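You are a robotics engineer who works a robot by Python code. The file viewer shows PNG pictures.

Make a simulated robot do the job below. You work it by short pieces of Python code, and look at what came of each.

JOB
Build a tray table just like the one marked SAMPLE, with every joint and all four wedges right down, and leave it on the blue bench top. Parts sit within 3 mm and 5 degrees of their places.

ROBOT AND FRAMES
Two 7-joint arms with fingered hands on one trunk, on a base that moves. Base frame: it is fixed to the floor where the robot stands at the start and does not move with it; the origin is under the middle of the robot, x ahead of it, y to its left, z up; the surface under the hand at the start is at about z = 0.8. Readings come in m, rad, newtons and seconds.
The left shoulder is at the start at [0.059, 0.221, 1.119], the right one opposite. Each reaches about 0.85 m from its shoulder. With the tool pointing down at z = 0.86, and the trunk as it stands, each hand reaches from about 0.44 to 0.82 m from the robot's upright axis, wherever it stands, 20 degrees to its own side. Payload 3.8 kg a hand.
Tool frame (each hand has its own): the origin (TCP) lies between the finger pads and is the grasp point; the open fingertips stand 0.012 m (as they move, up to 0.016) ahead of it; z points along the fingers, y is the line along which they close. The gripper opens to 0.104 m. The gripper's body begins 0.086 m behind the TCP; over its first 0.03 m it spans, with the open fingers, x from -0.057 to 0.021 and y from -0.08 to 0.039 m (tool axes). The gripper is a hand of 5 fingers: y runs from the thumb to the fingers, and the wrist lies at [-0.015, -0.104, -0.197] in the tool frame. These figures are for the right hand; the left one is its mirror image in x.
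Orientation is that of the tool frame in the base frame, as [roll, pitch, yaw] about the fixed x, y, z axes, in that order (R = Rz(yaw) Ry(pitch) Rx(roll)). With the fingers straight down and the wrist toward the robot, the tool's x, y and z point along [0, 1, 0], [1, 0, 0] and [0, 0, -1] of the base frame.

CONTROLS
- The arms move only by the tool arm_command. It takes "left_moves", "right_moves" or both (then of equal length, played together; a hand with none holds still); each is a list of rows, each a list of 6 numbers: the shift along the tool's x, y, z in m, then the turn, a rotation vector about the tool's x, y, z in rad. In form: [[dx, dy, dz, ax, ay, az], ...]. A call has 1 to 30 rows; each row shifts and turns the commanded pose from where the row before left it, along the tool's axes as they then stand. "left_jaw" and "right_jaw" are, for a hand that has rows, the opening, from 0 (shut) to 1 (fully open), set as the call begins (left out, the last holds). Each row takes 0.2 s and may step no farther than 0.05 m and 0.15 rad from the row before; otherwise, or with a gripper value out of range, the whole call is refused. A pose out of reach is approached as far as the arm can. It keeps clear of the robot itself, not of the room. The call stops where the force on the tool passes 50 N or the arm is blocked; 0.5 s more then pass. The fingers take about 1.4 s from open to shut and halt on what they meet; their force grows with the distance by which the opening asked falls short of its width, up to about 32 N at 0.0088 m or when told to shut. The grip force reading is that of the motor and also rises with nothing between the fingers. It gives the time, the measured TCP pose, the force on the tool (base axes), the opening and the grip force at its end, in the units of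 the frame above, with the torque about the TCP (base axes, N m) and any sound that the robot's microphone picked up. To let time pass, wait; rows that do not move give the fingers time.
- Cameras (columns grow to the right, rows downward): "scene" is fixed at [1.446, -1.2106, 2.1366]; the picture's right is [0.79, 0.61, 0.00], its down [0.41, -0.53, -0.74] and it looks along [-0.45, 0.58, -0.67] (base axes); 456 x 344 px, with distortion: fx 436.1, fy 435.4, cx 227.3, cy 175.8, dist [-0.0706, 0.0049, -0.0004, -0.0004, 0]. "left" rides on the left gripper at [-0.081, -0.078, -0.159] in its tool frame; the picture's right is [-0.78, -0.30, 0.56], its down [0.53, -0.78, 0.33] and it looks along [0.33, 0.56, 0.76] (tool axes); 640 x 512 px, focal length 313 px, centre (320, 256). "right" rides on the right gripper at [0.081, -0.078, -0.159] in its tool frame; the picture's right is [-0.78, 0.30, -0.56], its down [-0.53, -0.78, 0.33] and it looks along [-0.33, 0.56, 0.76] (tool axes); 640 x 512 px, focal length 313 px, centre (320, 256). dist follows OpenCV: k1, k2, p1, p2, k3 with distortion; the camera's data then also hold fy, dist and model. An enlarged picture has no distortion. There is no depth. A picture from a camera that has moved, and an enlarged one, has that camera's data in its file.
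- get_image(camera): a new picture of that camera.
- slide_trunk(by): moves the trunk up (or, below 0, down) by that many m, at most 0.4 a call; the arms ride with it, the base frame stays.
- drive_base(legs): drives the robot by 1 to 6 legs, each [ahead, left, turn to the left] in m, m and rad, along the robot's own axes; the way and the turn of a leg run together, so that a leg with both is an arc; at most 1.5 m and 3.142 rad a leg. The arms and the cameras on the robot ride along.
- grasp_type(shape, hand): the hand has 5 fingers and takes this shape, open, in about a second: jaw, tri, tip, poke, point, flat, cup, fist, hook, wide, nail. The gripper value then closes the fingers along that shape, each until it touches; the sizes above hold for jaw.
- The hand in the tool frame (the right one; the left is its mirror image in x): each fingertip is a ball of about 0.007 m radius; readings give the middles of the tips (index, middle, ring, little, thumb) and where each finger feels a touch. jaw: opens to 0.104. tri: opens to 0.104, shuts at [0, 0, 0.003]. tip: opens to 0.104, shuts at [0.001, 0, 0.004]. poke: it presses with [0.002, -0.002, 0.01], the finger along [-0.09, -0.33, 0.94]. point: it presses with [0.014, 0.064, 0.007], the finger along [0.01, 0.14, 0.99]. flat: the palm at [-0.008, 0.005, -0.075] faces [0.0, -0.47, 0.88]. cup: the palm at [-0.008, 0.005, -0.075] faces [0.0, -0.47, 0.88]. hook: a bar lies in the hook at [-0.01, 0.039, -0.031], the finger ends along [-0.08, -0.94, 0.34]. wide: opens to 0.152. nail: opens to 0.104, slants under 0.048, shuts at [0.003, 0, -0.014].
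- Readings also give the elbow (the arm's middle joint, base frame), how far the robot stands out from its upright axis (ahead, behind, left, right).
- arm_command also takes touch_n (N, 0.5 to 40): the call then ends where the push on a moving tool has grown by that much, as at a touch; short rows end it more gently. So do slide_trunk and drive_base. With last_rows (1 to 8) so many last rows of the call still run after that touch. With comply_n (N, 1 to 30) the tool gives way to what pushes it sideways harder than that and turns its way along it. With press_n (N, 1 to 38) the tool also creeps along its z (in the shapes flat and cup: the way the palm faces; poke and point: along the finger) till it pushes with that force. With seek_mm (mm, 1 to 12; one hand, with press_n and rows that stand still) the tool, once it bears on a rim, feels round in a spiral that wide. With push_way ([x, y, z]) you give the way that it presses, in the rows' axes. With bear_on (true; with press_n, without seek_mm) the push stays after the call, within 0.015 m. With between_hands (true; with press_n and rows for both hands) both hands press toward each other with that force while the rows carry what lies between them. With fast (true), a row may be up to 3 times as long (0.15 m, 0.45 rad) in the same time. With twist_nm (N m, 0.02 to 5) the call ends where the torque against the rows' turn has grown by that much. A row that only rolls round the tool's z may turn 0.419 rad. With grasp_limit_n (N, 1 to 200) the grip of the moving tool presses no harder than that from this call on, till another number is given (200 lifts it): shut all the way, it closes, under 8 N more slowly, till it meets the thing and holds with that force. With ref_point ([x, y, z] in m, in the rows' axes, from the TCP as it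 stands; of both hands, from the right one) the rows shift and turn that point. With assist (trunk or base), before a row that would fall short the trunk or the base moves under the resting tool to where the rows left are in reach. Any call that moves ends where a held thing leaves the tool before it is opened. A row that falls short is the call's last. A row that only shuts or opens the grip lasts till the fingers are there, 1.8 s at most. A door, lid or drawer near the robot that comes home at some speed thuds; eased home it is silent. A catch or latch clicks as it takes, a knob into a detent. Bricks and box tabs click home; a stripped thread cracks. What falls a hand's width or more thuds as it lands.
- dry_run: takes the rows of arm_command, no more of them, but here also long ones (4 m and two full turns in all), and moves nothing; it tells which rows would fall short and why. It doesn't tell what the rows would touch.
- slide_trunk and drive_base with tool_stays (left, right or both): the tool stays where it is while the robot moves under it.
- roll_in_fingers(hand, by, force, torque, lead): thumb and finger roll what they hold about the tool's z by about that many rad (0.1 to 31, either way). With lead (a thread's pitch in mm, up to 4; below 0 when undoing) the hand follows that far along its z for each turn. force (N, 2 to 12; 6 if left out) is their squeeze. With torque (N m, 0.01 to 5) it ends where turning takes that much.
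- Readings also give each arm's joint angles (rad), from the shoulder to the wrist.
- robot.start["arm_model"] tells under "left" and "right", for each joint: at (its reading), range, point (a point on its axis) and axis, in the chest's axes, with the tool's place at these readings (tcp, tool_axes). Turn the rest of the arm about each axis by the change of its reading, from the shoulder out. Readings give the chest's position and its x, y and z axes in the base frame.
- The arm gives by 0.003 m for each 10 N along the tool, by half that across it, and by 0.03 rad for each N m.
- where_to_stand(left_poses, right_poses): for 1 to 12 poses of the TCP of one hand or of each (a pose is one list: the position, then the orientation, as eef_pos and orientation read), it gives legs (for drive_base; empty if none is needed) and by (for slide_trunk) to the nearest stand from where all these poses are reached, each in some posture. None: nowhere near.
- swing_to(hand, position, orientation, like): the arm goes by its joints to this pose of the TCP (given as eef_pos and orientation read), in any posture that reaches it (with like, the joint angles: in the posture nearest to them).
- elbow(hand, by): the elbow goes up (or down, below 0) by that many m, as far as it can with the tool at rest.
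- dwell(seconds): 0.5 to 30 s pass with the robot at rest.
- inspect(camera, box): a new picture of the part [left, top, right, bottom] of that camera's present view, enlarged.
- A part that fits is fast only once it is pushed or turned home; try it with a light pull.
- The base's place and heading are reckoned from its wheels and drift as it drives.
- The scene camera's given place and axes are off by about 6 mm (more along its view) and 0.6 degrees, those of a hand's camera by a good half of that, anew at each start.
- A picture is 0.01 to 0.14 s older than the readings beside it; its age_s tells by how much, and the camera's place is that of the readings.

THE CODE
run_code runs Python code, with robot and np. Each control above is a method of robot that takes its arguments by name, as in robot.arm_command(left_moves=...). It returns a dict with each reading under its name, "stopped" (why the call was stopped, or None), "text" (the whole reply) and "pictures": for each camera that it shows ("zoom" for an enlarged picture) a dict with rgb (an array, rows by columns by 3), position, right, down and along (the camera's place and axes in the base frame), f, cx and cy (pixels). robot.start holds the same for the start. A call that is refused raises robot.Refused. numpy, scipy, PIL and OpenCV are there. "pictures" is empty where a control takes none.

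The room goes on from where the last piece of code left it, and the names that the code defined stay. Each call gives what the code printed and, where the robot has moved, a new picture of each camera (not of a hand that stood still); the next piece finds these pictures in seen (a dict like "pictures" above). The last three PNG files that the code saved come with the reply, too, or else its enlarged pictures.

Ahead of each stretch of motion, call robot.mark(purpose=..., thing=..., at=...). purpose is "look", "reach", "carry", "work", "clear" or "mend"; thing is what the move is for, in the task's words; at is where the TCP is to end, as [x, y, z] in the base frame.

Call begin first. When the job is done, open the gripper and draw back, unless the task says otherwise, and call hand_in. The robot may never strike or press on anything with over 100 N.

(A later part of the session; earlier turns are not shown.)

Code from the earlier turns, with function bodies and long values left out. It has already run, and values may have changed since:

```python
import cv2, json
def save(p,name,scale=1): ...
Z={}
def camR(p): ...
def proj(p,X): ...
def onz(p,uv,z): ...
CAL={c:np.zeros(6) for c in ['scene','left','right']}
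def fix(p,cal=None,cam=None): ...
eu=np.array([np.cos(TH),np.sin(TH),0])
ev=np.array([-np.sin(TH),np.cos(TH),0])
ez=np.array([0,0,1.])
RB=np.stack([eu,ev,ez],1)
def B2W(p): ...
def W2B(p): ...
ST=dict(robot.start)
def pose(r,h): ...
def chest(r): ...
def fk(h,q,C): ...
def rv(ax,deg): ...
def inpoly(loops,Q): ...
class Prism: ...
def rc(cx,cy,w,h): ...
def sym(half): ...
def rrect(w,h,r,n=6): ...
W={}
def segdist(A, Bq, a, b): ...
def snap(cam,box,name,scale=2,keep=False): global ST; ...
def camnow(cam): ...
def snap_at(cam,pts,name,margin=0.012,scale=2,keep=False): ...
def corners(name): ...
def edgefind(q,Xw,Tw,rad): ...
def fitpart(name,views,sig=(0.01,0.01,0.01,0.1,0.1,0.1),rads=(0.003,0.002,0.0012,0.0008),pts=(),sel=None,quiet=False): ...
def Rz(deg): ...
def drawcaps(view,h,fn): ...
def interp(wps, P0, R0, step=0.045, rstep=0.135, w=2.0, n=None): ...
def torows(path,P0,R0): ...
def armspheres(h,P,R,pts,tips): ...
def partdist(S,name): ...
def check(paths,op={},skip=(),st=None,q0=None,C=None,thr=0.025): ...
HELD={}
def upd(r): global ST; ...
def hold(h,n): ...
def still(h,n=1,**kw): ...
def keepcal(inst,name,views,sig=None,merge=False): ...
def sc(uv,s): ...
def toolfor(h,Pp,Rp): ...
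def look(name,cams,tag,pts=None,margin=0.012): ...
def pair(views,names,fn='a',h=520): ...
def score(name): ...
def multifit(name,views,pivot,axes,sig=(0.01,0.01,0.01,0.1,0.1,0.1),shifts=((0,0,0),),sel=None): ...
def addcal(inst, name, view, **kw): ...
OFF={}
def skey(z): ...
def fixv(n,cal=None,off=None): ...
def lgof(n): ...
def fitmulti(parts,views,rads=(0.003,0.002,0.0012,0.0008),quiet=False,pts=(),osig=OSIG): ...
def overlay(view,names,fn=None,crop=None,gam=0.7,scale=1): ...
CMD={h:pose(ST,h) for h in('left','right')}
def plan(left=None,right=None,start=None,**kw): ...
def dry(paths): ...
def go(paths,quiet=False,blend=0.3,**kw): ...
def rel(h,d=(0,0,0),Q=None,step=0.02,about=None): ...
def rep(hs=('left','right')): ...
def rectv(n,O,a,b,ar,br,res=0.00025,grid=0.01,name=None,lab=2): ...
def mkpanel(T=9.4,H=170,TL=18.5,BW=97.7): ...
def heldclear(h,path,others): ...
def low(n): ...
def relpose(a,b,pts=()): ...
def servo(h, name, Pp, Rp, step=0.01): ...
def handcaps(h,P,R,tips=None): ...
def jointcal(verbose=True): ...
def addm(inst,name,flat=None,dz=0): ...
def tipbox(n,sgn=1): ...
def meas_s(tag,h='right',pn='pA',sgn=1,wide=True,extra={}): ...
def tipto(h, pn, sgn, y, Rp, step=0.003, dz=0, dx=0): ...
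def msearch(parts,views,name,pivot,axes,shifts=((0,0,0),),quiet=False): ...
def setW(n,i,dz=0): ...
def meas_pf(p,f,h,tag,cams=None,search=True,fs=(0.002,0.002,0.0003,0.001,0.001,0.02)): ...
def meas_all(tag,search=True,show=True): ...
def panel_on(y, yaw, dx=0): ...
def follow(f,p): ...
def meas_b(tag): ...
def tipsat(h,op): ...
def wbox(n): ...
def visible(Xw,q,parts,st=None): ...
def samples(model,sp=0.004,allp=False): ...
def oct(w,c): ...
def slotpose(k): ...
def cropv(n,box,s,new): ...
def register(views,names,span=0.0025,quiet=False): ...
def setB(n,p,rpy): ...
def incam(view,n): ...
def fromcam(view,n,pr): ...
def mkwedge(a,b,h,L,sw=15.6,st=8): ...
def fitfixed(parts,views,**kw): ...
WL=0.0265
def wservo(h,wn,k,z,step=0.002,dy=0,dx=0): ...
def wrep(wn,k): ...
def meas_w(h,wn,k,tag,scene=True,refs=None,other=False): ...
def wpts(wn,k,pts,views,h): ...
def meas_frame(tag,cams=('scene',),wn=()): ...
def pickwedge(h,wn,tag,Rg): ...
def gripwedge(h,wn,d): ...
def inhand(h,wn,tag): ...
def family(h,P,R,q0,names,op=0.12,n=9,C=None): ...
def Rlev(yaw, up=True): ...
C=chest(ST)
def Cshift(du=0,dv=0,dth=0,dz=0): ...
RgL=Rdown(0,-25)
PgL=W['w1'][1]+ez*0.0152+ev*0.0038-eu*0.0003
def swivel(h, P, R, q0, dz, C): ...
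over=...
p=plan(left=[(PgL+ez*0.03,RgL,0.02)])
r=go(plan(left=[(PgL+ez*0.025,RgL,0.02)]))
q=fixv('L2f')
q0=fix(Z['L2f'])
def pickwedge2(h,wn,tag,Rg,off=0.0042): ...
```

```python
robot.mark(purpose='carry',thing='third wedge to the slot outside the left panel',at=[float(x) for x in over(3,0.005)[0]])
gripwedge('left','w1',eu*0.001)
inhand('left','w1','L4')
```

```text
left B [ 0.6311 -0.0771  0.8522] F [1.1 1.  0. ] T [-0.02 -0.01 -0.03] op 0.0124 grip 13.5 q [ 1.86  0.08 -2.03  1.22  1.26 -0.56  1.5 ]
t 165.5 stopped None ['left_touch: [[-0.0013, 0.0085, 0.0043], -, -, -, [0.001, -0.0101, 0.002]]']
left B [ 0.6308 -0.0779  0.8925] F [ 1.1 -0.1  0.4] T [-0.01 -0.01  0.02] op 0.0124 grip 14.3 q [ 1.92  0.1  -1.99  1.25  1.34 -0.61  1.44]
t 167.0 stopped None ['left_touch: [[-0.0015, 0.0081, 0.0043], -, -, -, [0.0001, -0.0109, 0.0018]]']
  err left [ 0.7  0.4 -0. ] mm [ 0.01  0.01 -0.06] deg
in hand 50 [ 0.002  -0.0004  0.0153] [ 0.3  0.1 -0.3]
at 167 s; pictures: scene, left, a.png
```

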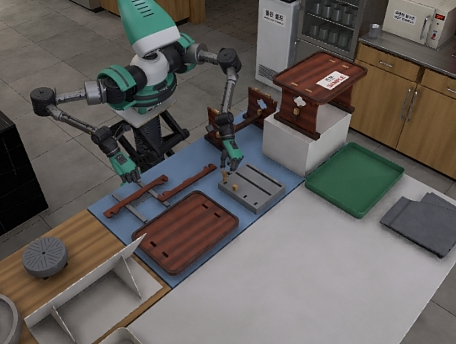

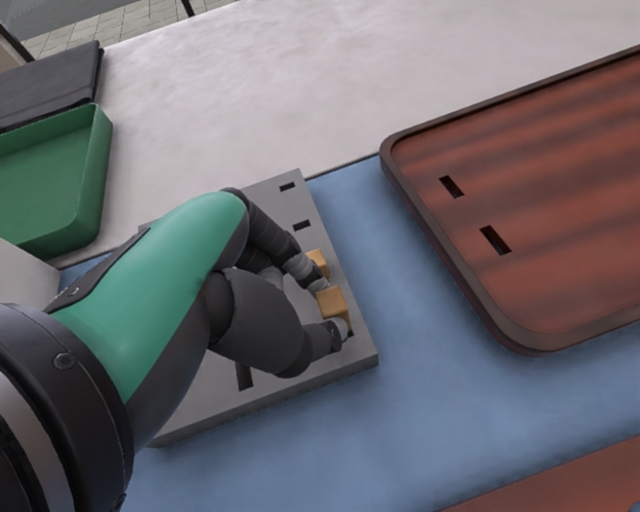

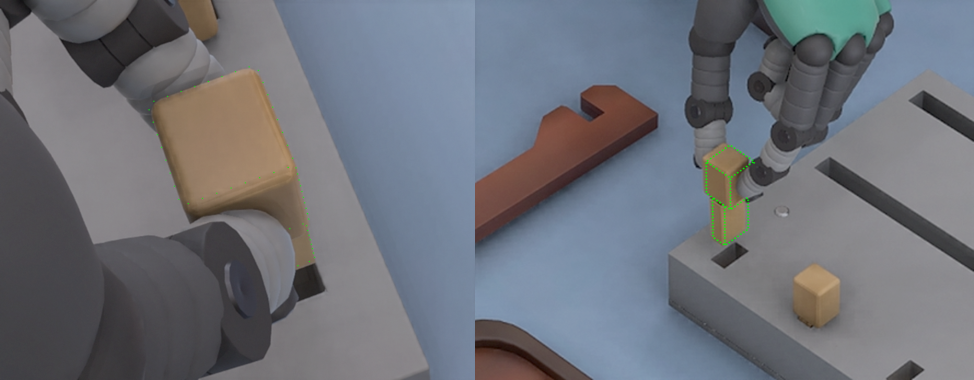

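```python
SP,SR=slotpose(3)
Pa,Ra=toolfor('left',SP+ez*(WL+0.012)+SR[:,1]*0.003,SR)
w=[(CMD['left'][0]+ez*0.05-eu*0.02+ev*0.01,RgL,0.035),(B2W((0.53,0.02,1.075)),RgL),(B2W((0.47,0.25,1.095)),Ra),(B2W((0.445,0.405,1.09)),Ra),(Pa+ez*0.07+ev*0.015,Ra,0.035),(Pa,Ra,0.02)]
p=plan(left=w); q=check(p,{'left':0.12},skip=('w1',),thr=0.04); heldclear('left',p['left'],['pA','pB','str','box','sample']); d=dry(p)
if d['text'].startswith('every'):
    r=go(p); meas_w('left','w1',3,'L5',scene=False)
```

```text
rows 23 ikerr {'left': np.float64(0.0)} margin {'left': 0.51} {'left': [2.18, 1.62, -2.03, 1.9, 1.91, -0.86, 0.13]}
  close: {('left', 'pA'): (0.007, 'i', 22), ('left', 'w3'): (0.03, 'i', 22)}
  held: {'pA': (0.005, 22), 'pB': (0.045, 8), 'str': (0.012, 22), 'box': (0.113, 10), 'sample': (0.108, 9)}
DRY every row is in reach
left B [0.443  0.3879 0.9346] F [ 0.2  0.  -0.1] T [-0.02  0.01  0.  ] op 0.0133 grip 14.3 q [ 2.    1.62 -1.84  1.91  1.92 -0.87  0.13]
t 172.1 stopped None ['left_touch: [[-0.0008, 0.0076, 0.0035], -, -, -, [-0.0008, -0.0101, 0.0017]]']
  err left [-1.3 -0.8 -1.2] mm [-0.04 -0.12 -0.08] deg
score 47 tip in slot [-1.5  2.  11.4] head [-1.6  2.2 37.9] rpy [-0.6 -0.2 -0. ]
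  panel at [ -0.  134.3  10.7] [ 0.2 -0.7  0.8] str [0.4346 0.2315 0.8724] [-0.1 -0.1  0.5  0.2  0.6 -0.1]
at 172 s; pictures: scene, left, a.png
```

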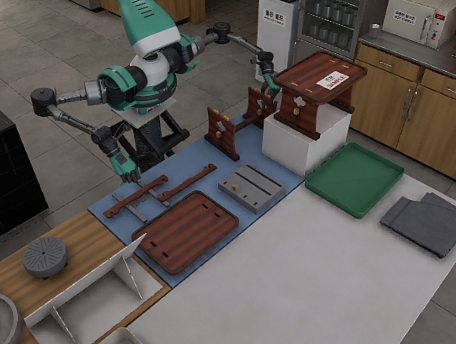

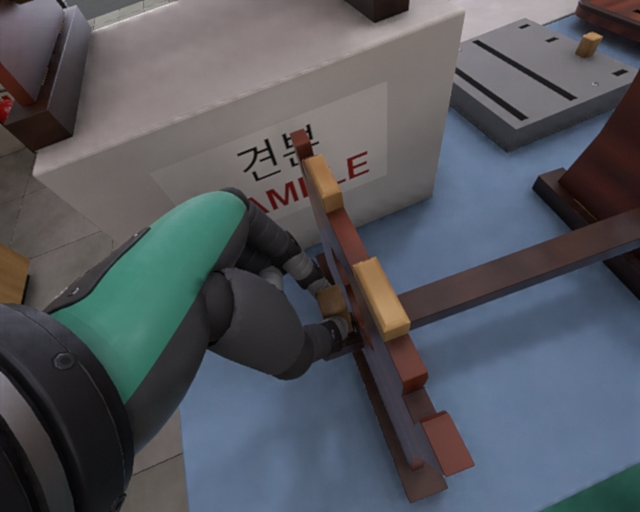

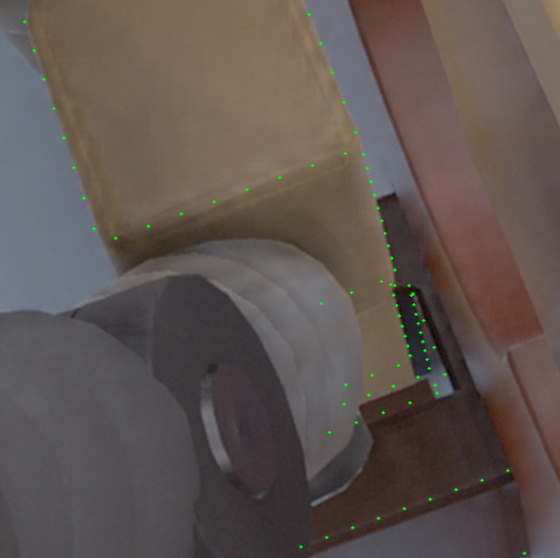

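```python
SP,SR=slotpose(3)
snap_at('left',np.array([SP+SR@[x,y,z] for x in(-0.014,0.014) for y in(-0.016,0.012) for z in(0,0.015)]),'L5y',0.001)
print(Z['L5y']['rgb'].shape, Z['L5y']['f'])
im=(255*(Z['L5y']['rgb']/255.)**0.55).astype(np.uint8); save(im,'b.png')
overlay('L5y',['w1','str','pA'],'a',gam=0.55)
overlay('L5f',['w1','str','pA','pB','f1','f2','box','rack'],'c',gam=0.7)
```

```text
(1024, 1280, 3) 5004.4
at 172 s; pictures: b.png, a.png, c.png
```

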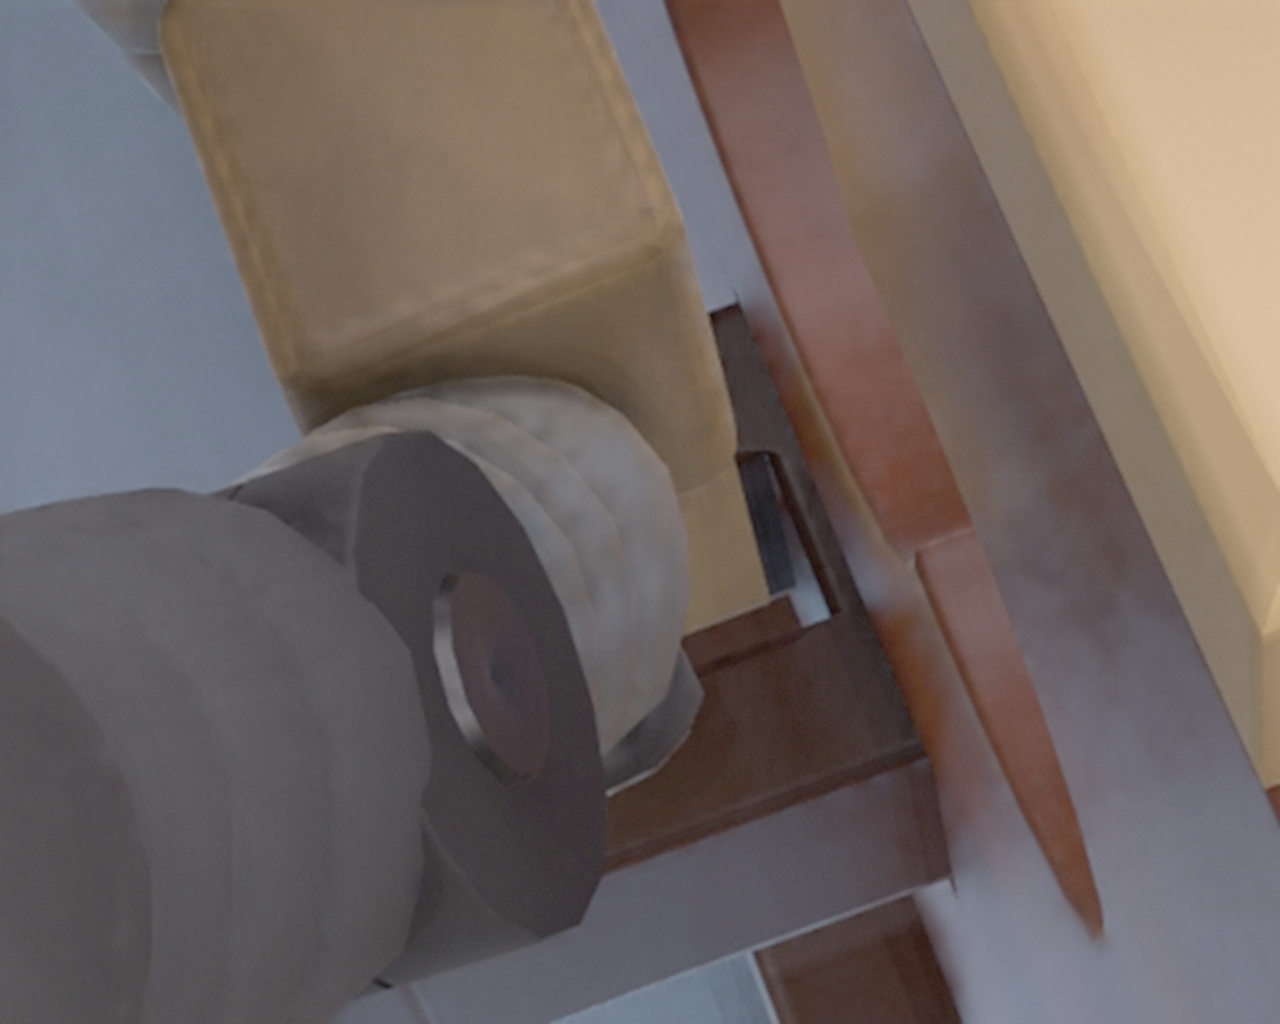

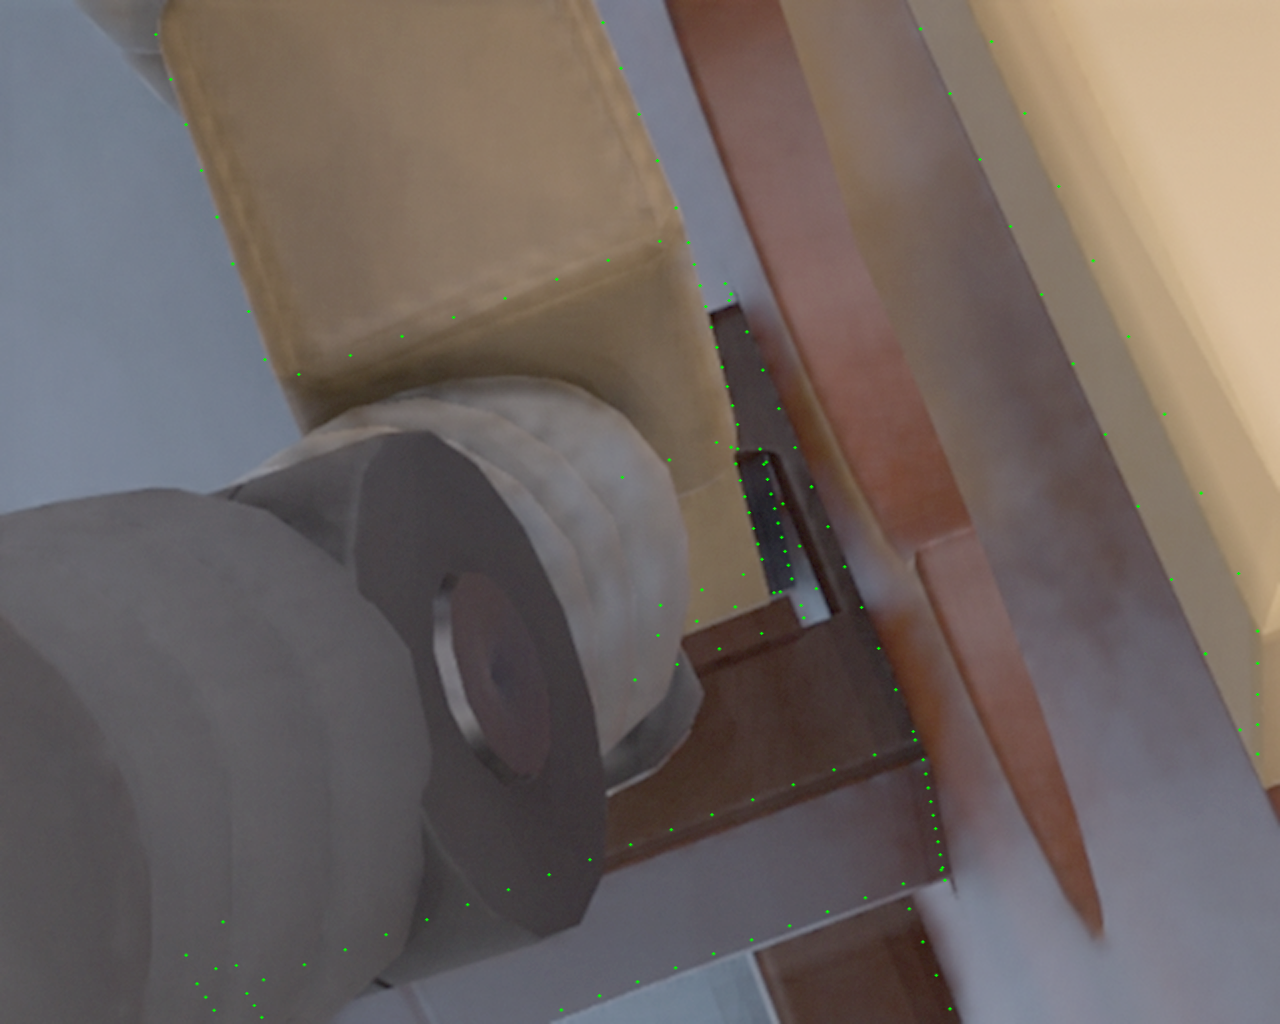

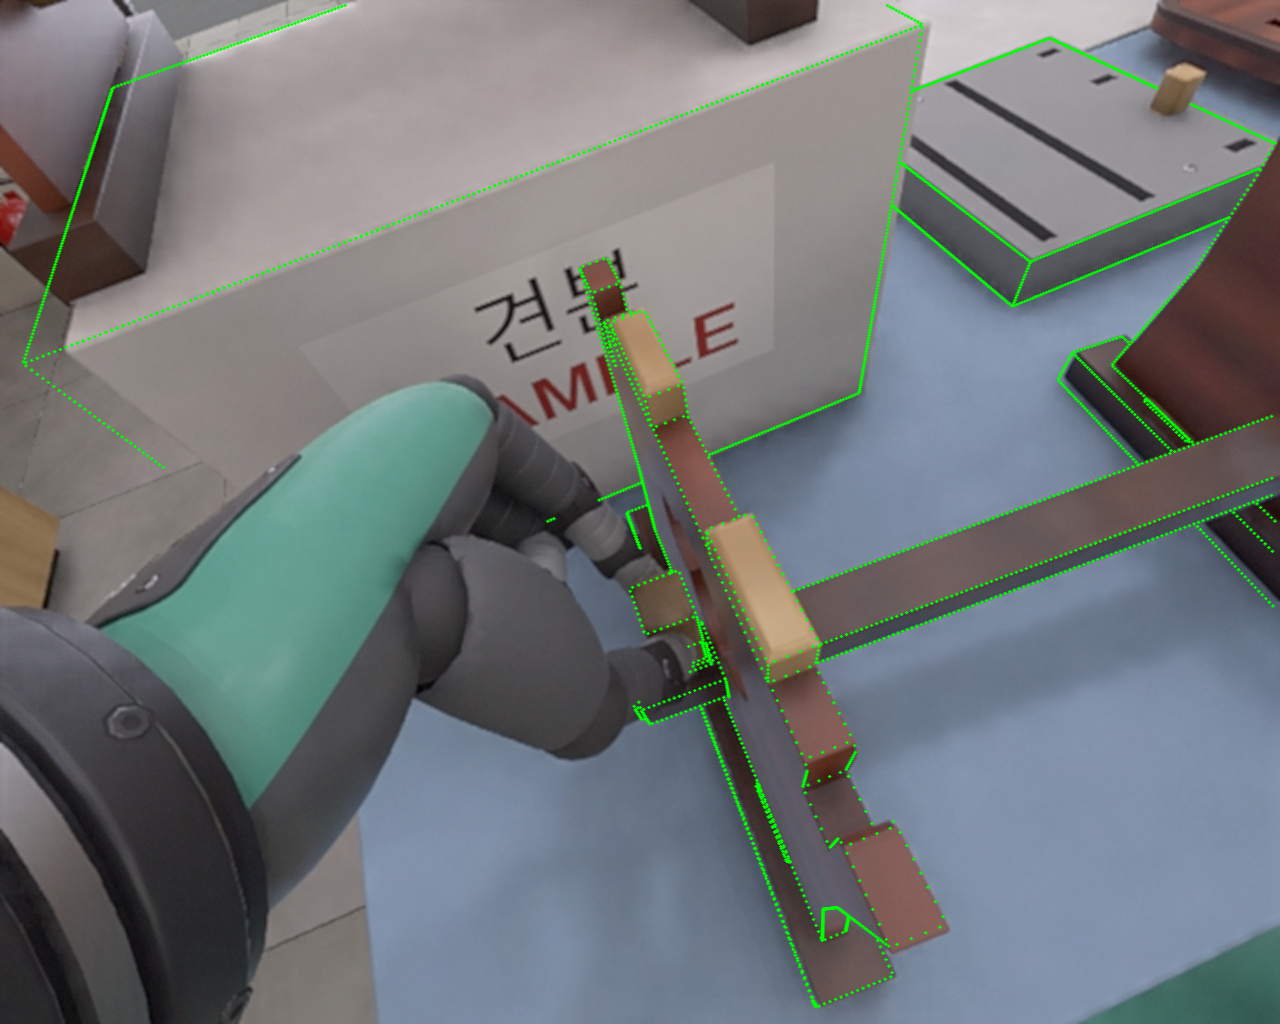

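```python
robot.mark(purpose='work',thing='third wedge into the slot outside the left panel',at=[float(x) for x in toolfor('left',SP,SR)[0]])
r=go(plan(left=[wservo('left','w1',3,0.0025,0.003,dy=-0.0003,dx=-0.0002)],w=1),touch_n=4)
def wlook(h,wn,k,tag):
    SP,SR=slotpose(k); s=-1 if h=='left' else 1
    snap_at(h,np.array([SP+SR@[x,y*s,z] for x in(-0.014,0.014) for y in(-0.012,0.016) for z in(0,0.012)]),tag+'y',0.001)
    overlay(tag+'y',[wn,'str'],'a',gam=0.5)
meas_w('left','w1',3,'L6',scene=False); wlook('left','w1',3,'L6')
```

```text
left B [0.445  0.3861 0.926 ] F [-0.7 -0.6 -0.5] T [-0.    0.01 -0.02] op 0.0133 grip 13.8 q [ 1.98  1.61 -1.85  1.91  1.9  -0.85  0.13]
t 173.4 stopped None ['left_touch: [[-0.0011, 0.009, 0.0049], -, -, -, [-0.001, -0.0095, 0.0026]]']
  err left [ 0.3  0.7 -0.1] mm [-0.38  0.24 -0.18] deg
score 53 tip in slot [1.  0.1 2.5] head [ 1.4  0.3 28.9] rpy [-0.3  0.9  0.4]
  panel at [ -0.1 134.7  10.5] [ 0.3 -0.6  0.9] str [0.4343 0.2312 0.8728] [-0.8  0.1  0.1 -0.4  0.5 -0.6]
at 173 s; pictures: scene, left, a.png
```

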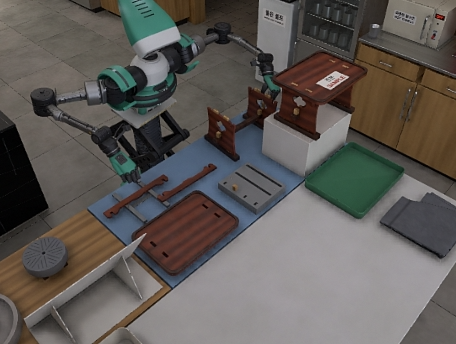

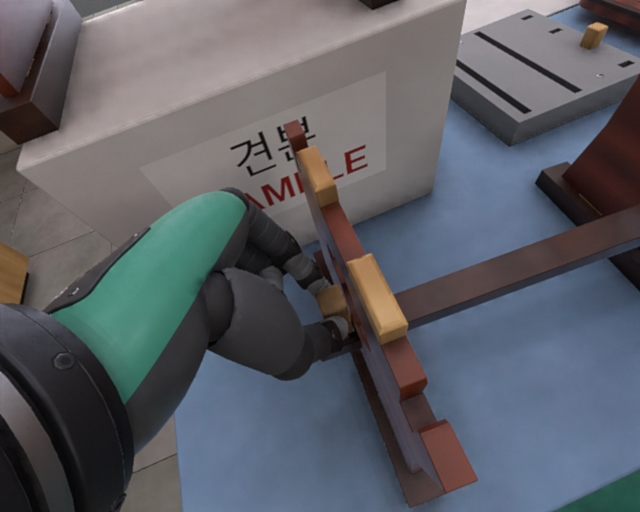

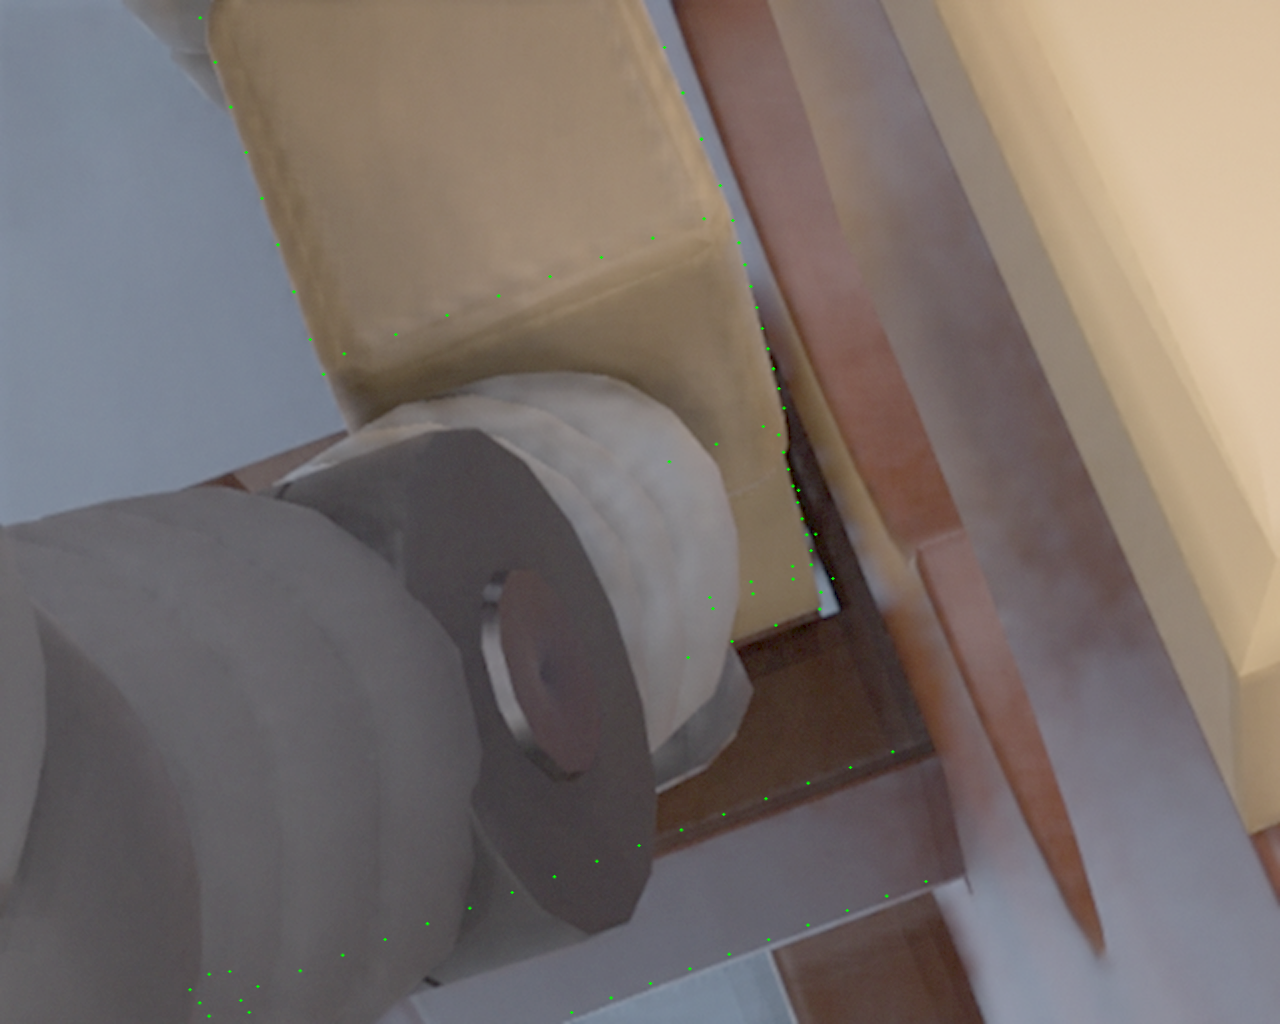

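```python
# restore the in-hand pose from the picture at the rack
_,PW,RW=W['w1']
P,R=pose(ST,'left'); 
q=fixv('L6y'); Cq=camR(q)
# in-camera pose from L4 (recomputed)
Wk=W['w1']; st4=Z['L4l']['st']; P4,R4=pose(st4,'left')
W['w1']=(Wk[0],P4+R4@np.array([0.002,-0.0004,0.0153]),Rz(0))
fitfixed({'w1':(0.0007,0.0007,0.0005,0.015,0.015,0.06)},['L4l','L4s'],rads=(0.0012,0.0008,0.0006))
pr4=incam('L4l','w1'); fromcam('L6y','w1',pr4); wrep('w1',3)
print(proj(q,W['w1'][1]+W['w1'][2]@np.array([-4.1,-8,-26.5])/1000))
wpts('w1',3,[('L6y',-1,-1,(820,612))],['L6y'],'left')
SP,SR=slotpose(3)
for uv in [(838,612),(820,617)]: print(np.round(SR.T@(onz(q,uv,SP[2]-0.0006)-SP)*1000,2))
overlay('L6y',['w1','str'],'a',gam=0.5,scale=0.7)
```

```text
w1 B [ 0.6302 -0.0825  0.8777] rpy [0.37 1.24 0.08] [('L4l', 65, 0.08), ('L4s', 116, 0.29)]
  off {('left', 167.0): [0.0, 0.0, -0.0, -0.0, 0.0, -0.0]}
tip in slot [0.  0.9 2.2] head [ 0.8  0.7 28.7] rpy [0.4 1.6 0.3]
[805.7616 585.1697]
tip in slot [-1.2  0.7  1.9] head [-0.4  0.5 28.3] rpy [ 0.3  1.7 -0.1]
  res [[-0.0, -0.0]]
[-4.71 -8.21 -0.6 ]
[-4.64 -7.36 -0.6 ]
at 173 s; pictures: a.png
```

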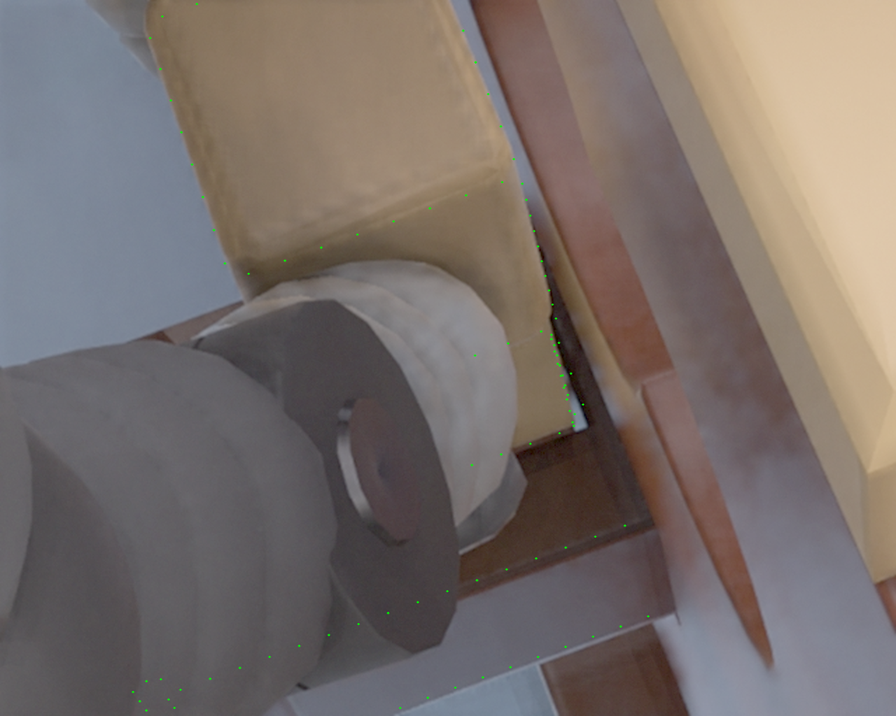

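```python
kw=dict(dy=0.0001,dx=-0.0002)
p=plan(left=[wservo('left','w1',3,0.001,0.001,**kw),wservo('left','w1',3,-0.004,0.0015,**kw),wservo('left','w1',3,-0.030,0.004,**kw)],w=0.5)
r=go(p,touch_n=7); wrep('w1',3)
```

```text
left B [0.4449 0.3847 0.8956] F [0.4 0.7 3.5] T [-0.01  0.01  0.01] op 0.0133 grip 14.2 q [ 1.92  1.62 -1.89  1.91  1.91 -0.73  0.08]
t 176.2 stopped None ['left_touch: [[-0.0014, 0.0081, 0.0043], -, -, -, [-0.001, -0.0102, 0.0024]]']
  err left [ 0.4 -0.8  1.4] mm [ 0.27 -0.    0.1 ] deg
tip in slot [  0.2  -0.6 -28.6] head [ 0.2 -0.8 -2.1] rpy [ 0.4 -0.1  0.2]
at 176 s; pictures: scene, left
```

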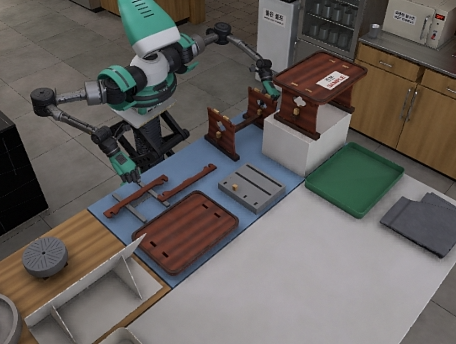

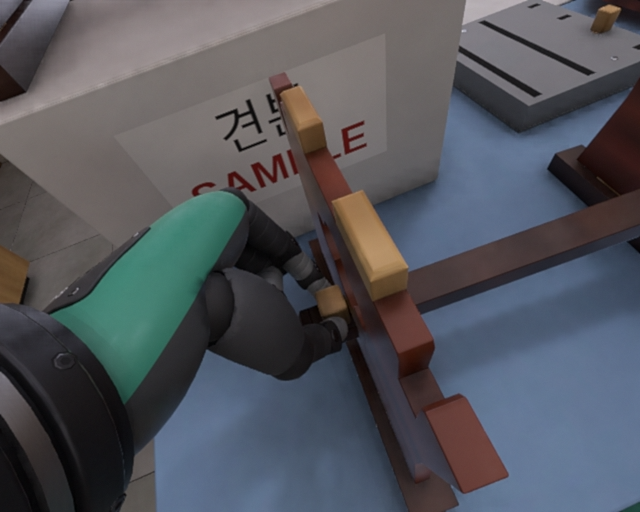

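```python
robot.mark(purpose='work',thing='press the third wedge right down',at=[float(x) for x in CMD['left'][0]-ez*0.002])
z0=pose(ST,'left')[0][2]
r=go(plan(left=[rel('left',-ez*0.003,step=0.001)],w=0.01),blend=0,touch_n=6)
print('sank',(z0-pose(ST,'left')[0][2])*1000)
SP,SR=slotpose(3)
if ST['left_contact_force'][2]>5:
    robot.mark(purpose='clear',thing='third wedge',at=[float(x) for x in CMD['left'][0]+ez*0.005])
    HELD.pop('left',None); W['w1']=(W['w1'][0],SP.copy(),SR.copy())
    r=go(plan(left=[rel('left',ez*0.005,step=0.0015)],w=0.01),blend=0,left_jaw=0.3)
    snap('left',[0,0,640,512],'L7f',2); register(['L7f'],['pA','str']); wlook('left','w1',3,'L7')
```

```text
left B [0.4462 0.3854 0.8959] F [-1.7  0.2  9. ] T [-0.02  0.06  0.  ] op 0.0134 grip 14.2 q [ 1.92  1.62 -1.89  1.91  1.91 -0.72  0.07]
t 177.2 stopped None ['left_touch: [[-0.0008, 0.0087, 0.0038], -, -, -, [-0.0003, -0.0099, 0.0021]]']
  err left [1.4 0.4 3.7] mm [-0.05 -0.2   0.24] deg
sank -0.300000000000078
left B [0.4462 0.3852 0.8956] F [-0.1 -0.6 -0.8] T [0.03 0.   0.  ] op 0.0323 grip 0.1 q [ 1.92  1.62 -1.89  1.91  1.91 -0.72  0.08]
t 178.4 stopped None []
  err left [ 1.4  0.2 -1.6] mm [0.14 0.05 0.12] deg
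reg ('left', 178.4) 256 [ 1.   0.   0.1 -0.2 -0.2 -0.1]
at 178 s; pictures: scene, left, a.png
```

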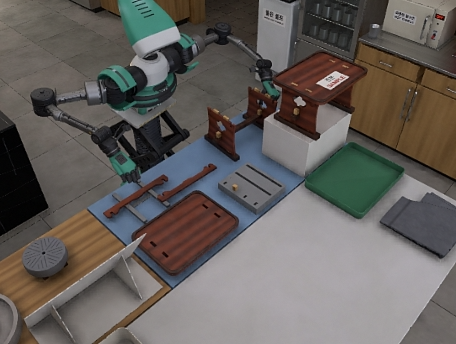

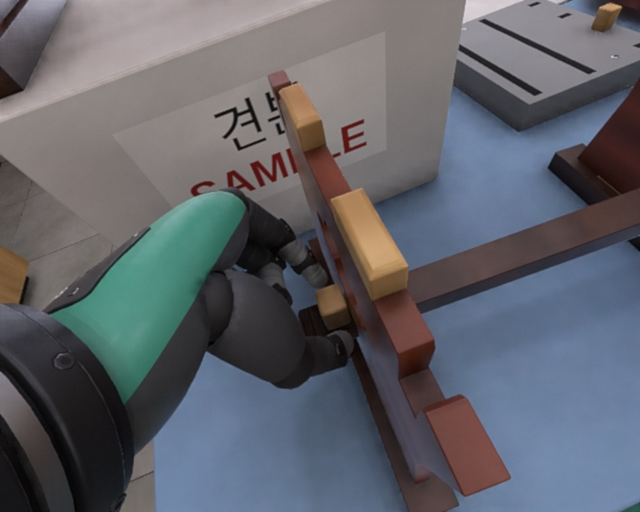

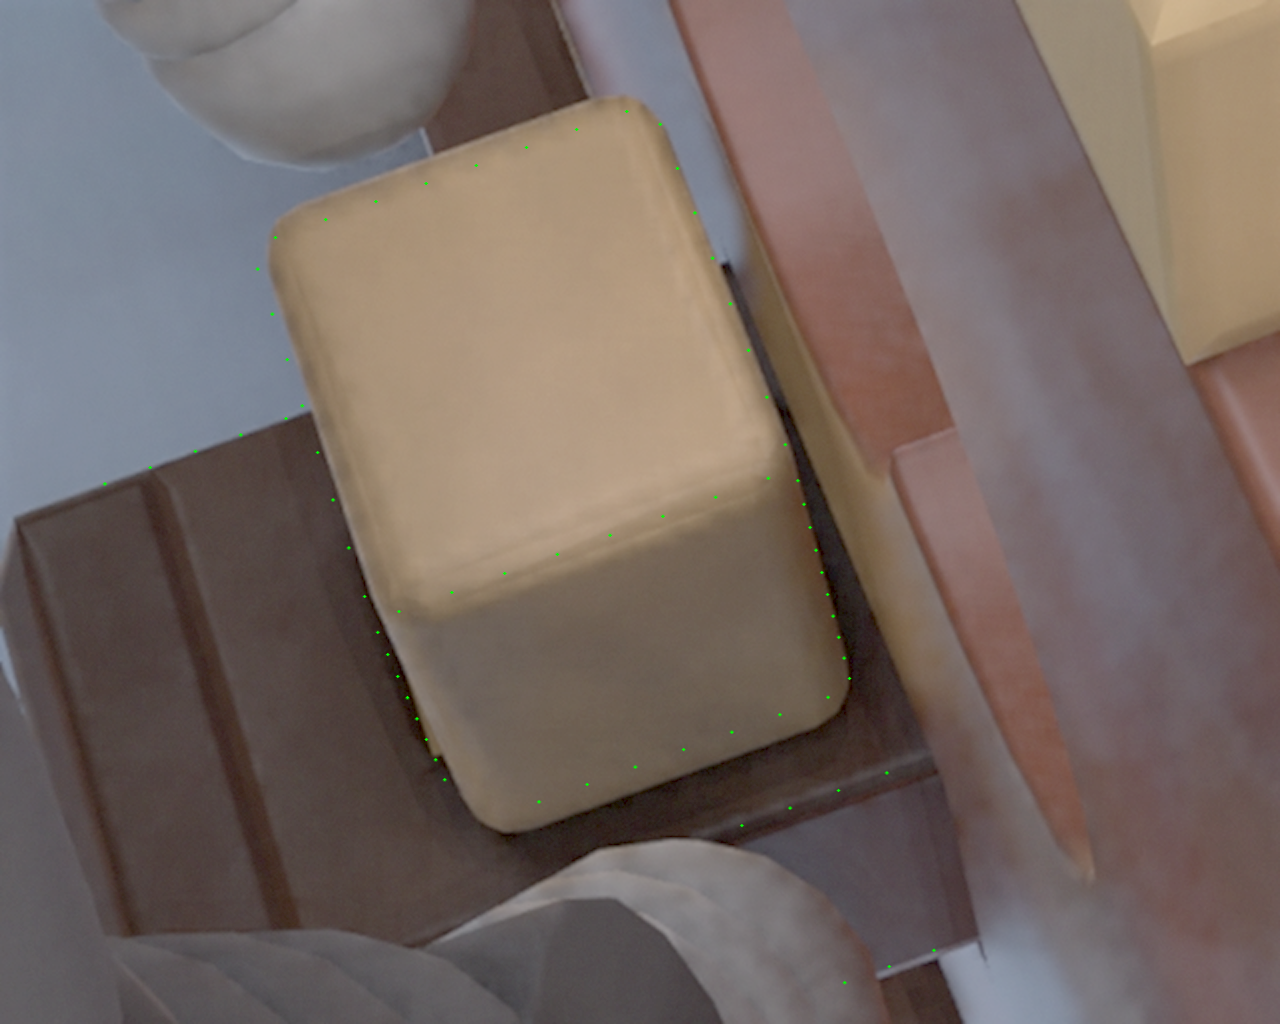

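```python
Pl,Rl=CMD['left']; Pg2=W['w2'][1]+ez*0.0152+ev*0.0045
w=[(Pl+ez*0.03+ev*0.018,Rl,0.015),(B2W((0.45,0.415,1.02)),Rl,0.04),(B2W((0.46,0.37,1.075)),RgL),(B2W((0.52,0.10,1.07)),RgL),(B2W((0.63,-0.04,0.99)),RgL),(Pg2+ez*0.05-eu*0.005,RgL,0.035)]
p=plan(left=w); q=check(p,{'left':0.3},skip=('w1',),thr=0.06); print(W2B(fk('left',q['left'],C)[2][3])); d=dry(p)
q2=check({'left':[(Pg2,RgL)]},{'left':0.3},q0=q,thr=0.05)
```

```text
rows 22 ikerr {'left': np.float64(0.0001)} margin {'left': 0.4} {'left': [1.77, -0.0, -1.77, 0.91, 1.42, -0.71, 1.09]}
  close: {('left', 'sample'): (0.048, 'knuckles', 12), ('left', 'rack'): (0.053, 'i', 21), ('left', 'pA'): (0.005, 'i', 0), ('left', 'pB'): (0.051, 'th', 14), ('left', 'str'): (0.009, 'th', 0), ('left', 'w2'): (0.033, 'i', 21), ('left', 'w3'): (0.019, 'th', 0)}
[0.3263 0.2279 1.1209]
DRY every row is in reach
rows 1 ikerr {'left': np.float64(0.0001)} margin {'left': 0.35} {'left': [1.68, -0.05, -1.8, 0.81, 1.4, -0.63, 1.05]}
  close: {('left', 'bench'): (0.041, 'i', 0), ('left', 'rack'): (0.003, 'i', 0), ('left', 'pB'): (0.019, 'forearm', 0), ('left', 'w2'): (0.006, 'th', 0)}
at 178 s; pictures: scene
```

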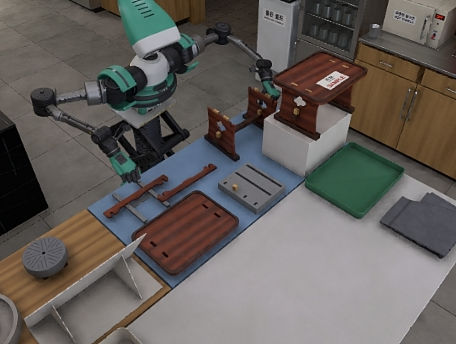

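```python
w=[(Pl+ez*0.03+ev*0.018,Rl,0.015),(B2W((0.445,0.415,1.02)),Rl,0.04),(B2W((0.445,0.37,1.075)),RgL),(B2W((0.51,0.10,1.075)),RgL),(B2W((0.63,-0.04,0.99)),RgL),(Pg2+ez*0.05-eu*0.005,RgL,0.035)]
p=plan(left=w)
robot.mark(purpose='reach',thing='last wedge on the rack',at=[float(x) for x in Pg2])
r=go(p); print('elbow',W2B(ST['left_elbow']))
q2=check({'left':[(Pg2,RgL)]},{'left':0.3},thr=0.05)
snap('left',[0,0,640,512],'L8f',2); register(['L8f'],['rack','top'],span=0.003)
```

```text
left B [ 0.6833 -0.0759  0.9024] F [ 0.6  0.3 -0.6] T [-0.02 -0.   -0.01] op 0.0333 grip 0.1 q [ 1.77  0.   -1.76  0.92  1.41 -0.71  1.09]
t 183.5 stopped None []
  err left [ 0.7  2.3 -0.5] mm [0.08 0.03 0.02] deg
elbow [0.3308 0.2313 1.1169]
rows 1 ikerr {'left': np.float64(0.0001)} margin {'left': 0.35} {'left': [1.68, -0.05, -1.79, 0.81, 1.39, -0.64, 1.06]}
  close: {('left', 'bench'): (0.041, 'i', 0), ('left', 'rack'): (0.003, 'i', 0), ('left', 'pB'): (0.019, 'forearm', 0), ('left', 'w2'): (0.006, 'th', 0)}
reg ('left', 183.5) 150 [-0.6  2.  -1.  -0.3 -0.1 -0.4]
at 183 s; pictures: scene, left, 744_zoom.png
```

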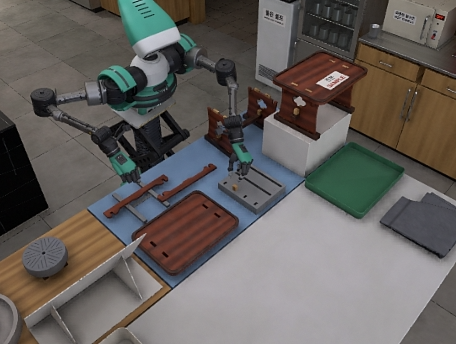

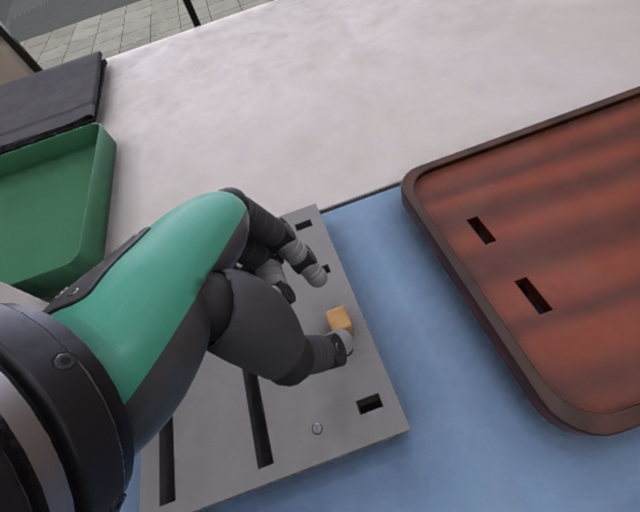

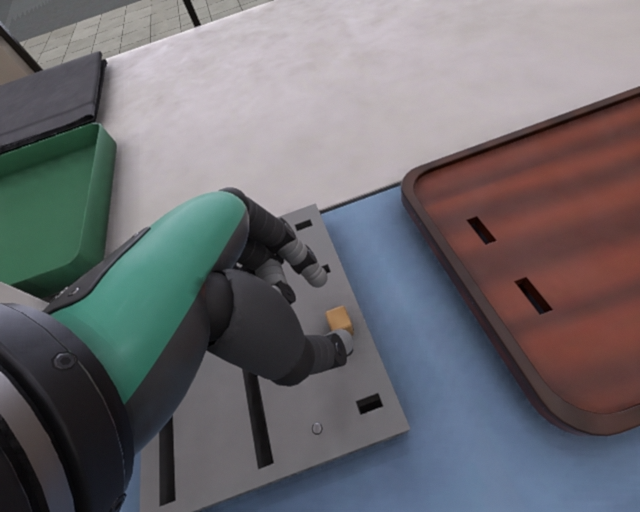

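```python
pts=fk('left',np.array(ST['left_joint angles']),chest(ST))[2]
snap_at('scene',np.array([pts[3],pts[5]]),'L8s',0.06)
q=fixv('L8s'); im=(255*(q['rgb']/255.)**0.6).astype(np.uint8).copy()
for t in np.linspace(0,1,9):
    X=pts[5]+t*(pts[3]-pts[5]); u=proj(q,X); rad=0.028*q['f']/((X-q['position'])@q['along']); cv2.circle(im,(int(u[0]),int(u[1])),int(rad),(0,255,0),1)
save(im,'a.png')
S,Nn=armspheres('left',Pg2,RgL,fk('left',q2['left'],C)[2],tipsat('left',0.3)); d=partdist(S,'pB'); print([(Nn[i],round(d[i],3),W2B(S[i,:3]).tolist()) for i in np.argsort(d)[:5]], W2B(fk('left',q2['left'],C)[2][5]), W2B(fk('left',q2['left'],C)[2][3]))
```

```text
[('forearm', np.float64(0.023), [0.4907585273832045, 0.08672125736920294, 1.0531462036999364]), ('forearm', np.float64(0.025), [0.4756960880260492, 0.09832635662347951, 1.0568355790300836]), ('forearm', np.float64(0.028), [0.5058209667403598, 0.07511615811492638, 1.0494568283697892]), ('forearm', np.float64(0.029), [0.46063364866889384, 0.1099314558777561, 1.060524954360231]), ('forearm', np.float64(0.029), [0.5208834060975152, 0.06351105886064978, 1.0457674530396417])] [0.5811 0.0171 1.031 ] [0.3251 0.2144 1.0937]
at 183 s; pictures: a.png
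```

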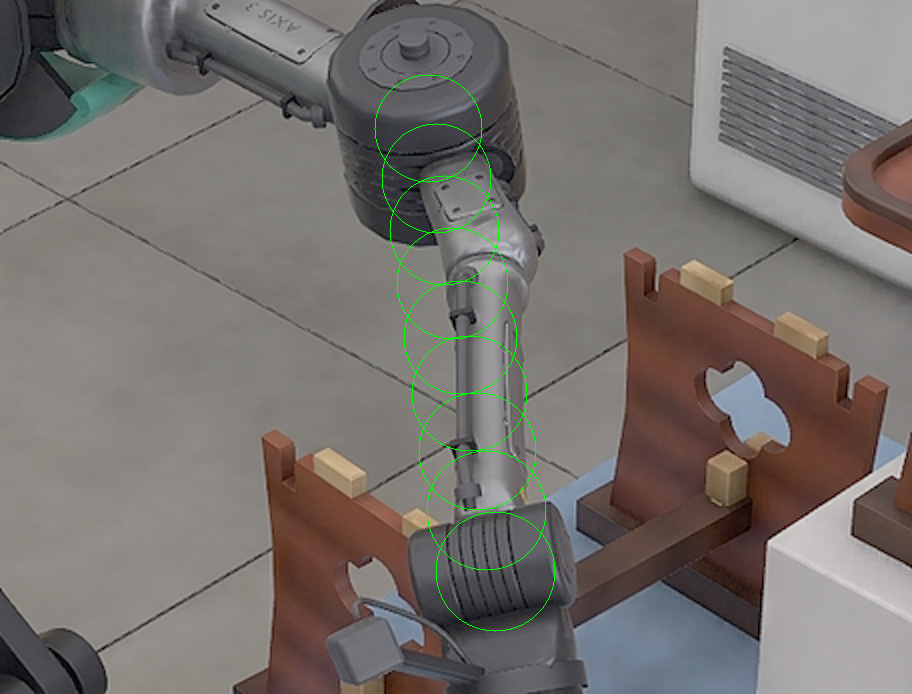

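```python
W['w2']=(W['w2'][0],W['w2'][1]+ev*0.0005+eu*0.0005,W['w2'][2])
def pickwedge3(h,wn,tag,Rg,off=0.0042):
    sg=1 if h=='right' else -1
    Pg=W[wn][1]+ez*0.0152-ev*off*sg-eu*0.0003
    go(plan(**{h:[(Pg+ez*0.018,Rg,0.016),(Pg,Rg,0.007)]},w=1.5),**{h+'_jaw':0.3})
    snap_at(h,wbox(wn),tag+'z',0.012); k=skey(Z[tag+'z']); register([tag+'z'],[wn,'rack'],span=0.002)
    q=fixv(tag+'z'); P,R=pose(ST,h)
    Pv=q['position']-(R@(np.array([0.081*sg,-0.078,-0.159]))+camR(Z[tag+'z'])@CAL[h][:3])
    print('TCP-Pg by readings',np.round(RB.T@(P-Pg)*1000,1),'by picture',np.round(RB.T@(Pv-Pg)*1000,1)); overlay(tag+'z',[wn,'rack'],'a',scale=0.6)
    return Pg,0.5*(P+Pv)
Pg,Pe=pickwedge3('left','w2','L9',RgL,0.005)
```

```text
left B [ 0.6871 -0.0786  0.8516] F [ 0.1 -0.4 -0.1] T [-0.02  0.01  0.01] op 0.0333 grip 0.1 q [ 1.61 -0.05 -1.67  0.8   1.28 -0.68  1.03]
t 185.1 stopped None []
  err left [-0.7 -1.4 -1.3] mm [0.08 0.03 0.02] deg
reg ('left', 185.1) 47 [-1.6 -1.3 -0.4  0.1 -0.1  0. ]
TCP-Pg by readings [-0.7 -1.4 -1.3] by picture [-0.1 -0.4 -0.7]
at 185 s; pictures: scene, left, a.png
```

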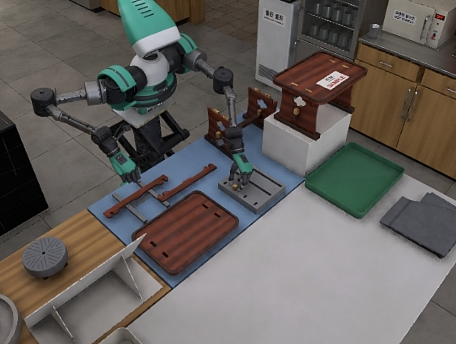

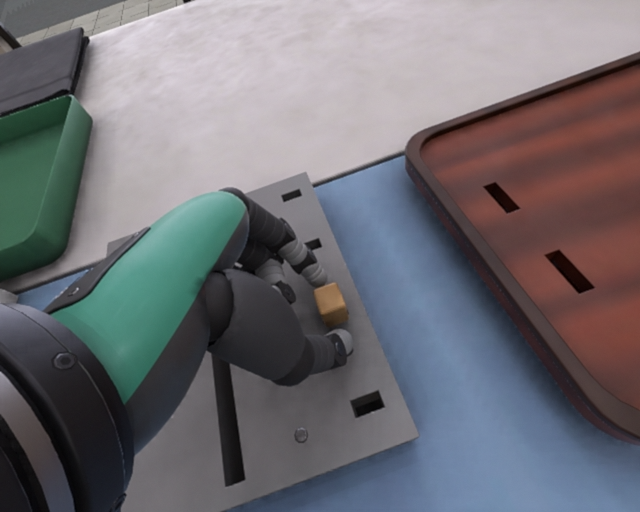

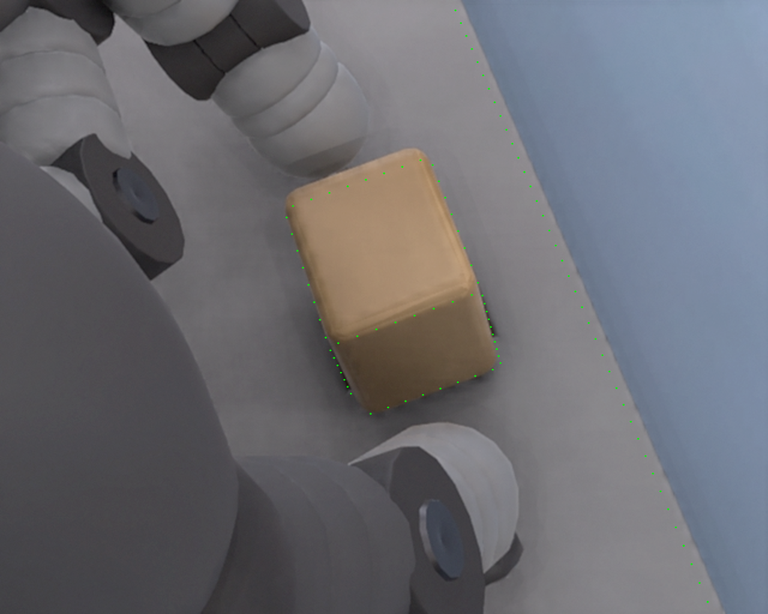

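```python
robot.mark(purpose='carry',thing='last wedge to the slot inside the right panel',at=[float(x) for x in over(1,0.005)[0]])
gripwedge('left','w2',eu*0.0008+ev*0.0005+ez*0.0008)
inhand('left','w2','M1')
```

```text
left B [ 0.689  -0.0773  0.8524] F [0.1 0.  0.1] T [0.01 0.01 0.06] op 0.0133 grip 14.4 q [ 1.62 -0.05 -1.67  0.8   1.29 -0.69  1.02]
t 187.3 stopped None ['left_touch: [[-0.0032, 0.009, 0.0041], -, -, -, [-0.0011, -0.01, 0.0025]]']
left B [ 0.6892 -0.0775  0.893 ] F [-0.5 -0.5  0.9] T [ 0.02 -0.02  0.02] op 0.0136 grip 14.3 q [ 1.67 -0.03 -1.62  0.84  1.3  -0.76  1.02]
t 188.8 stopped None ['left_touch: [[-0.0006, 0.0092, 0.0038], -, -, -, [0.0001, -0.0091, 0.0026]]']
  err left [1.1 0.2 0.2] mm [0.08 0.01 0.12] deg
in hand 46 [ 0.0016 -0.0003  0.0155] [ 0.1  0.3 -1.5]
at 189 s; pictures: scene, left, a.png
```

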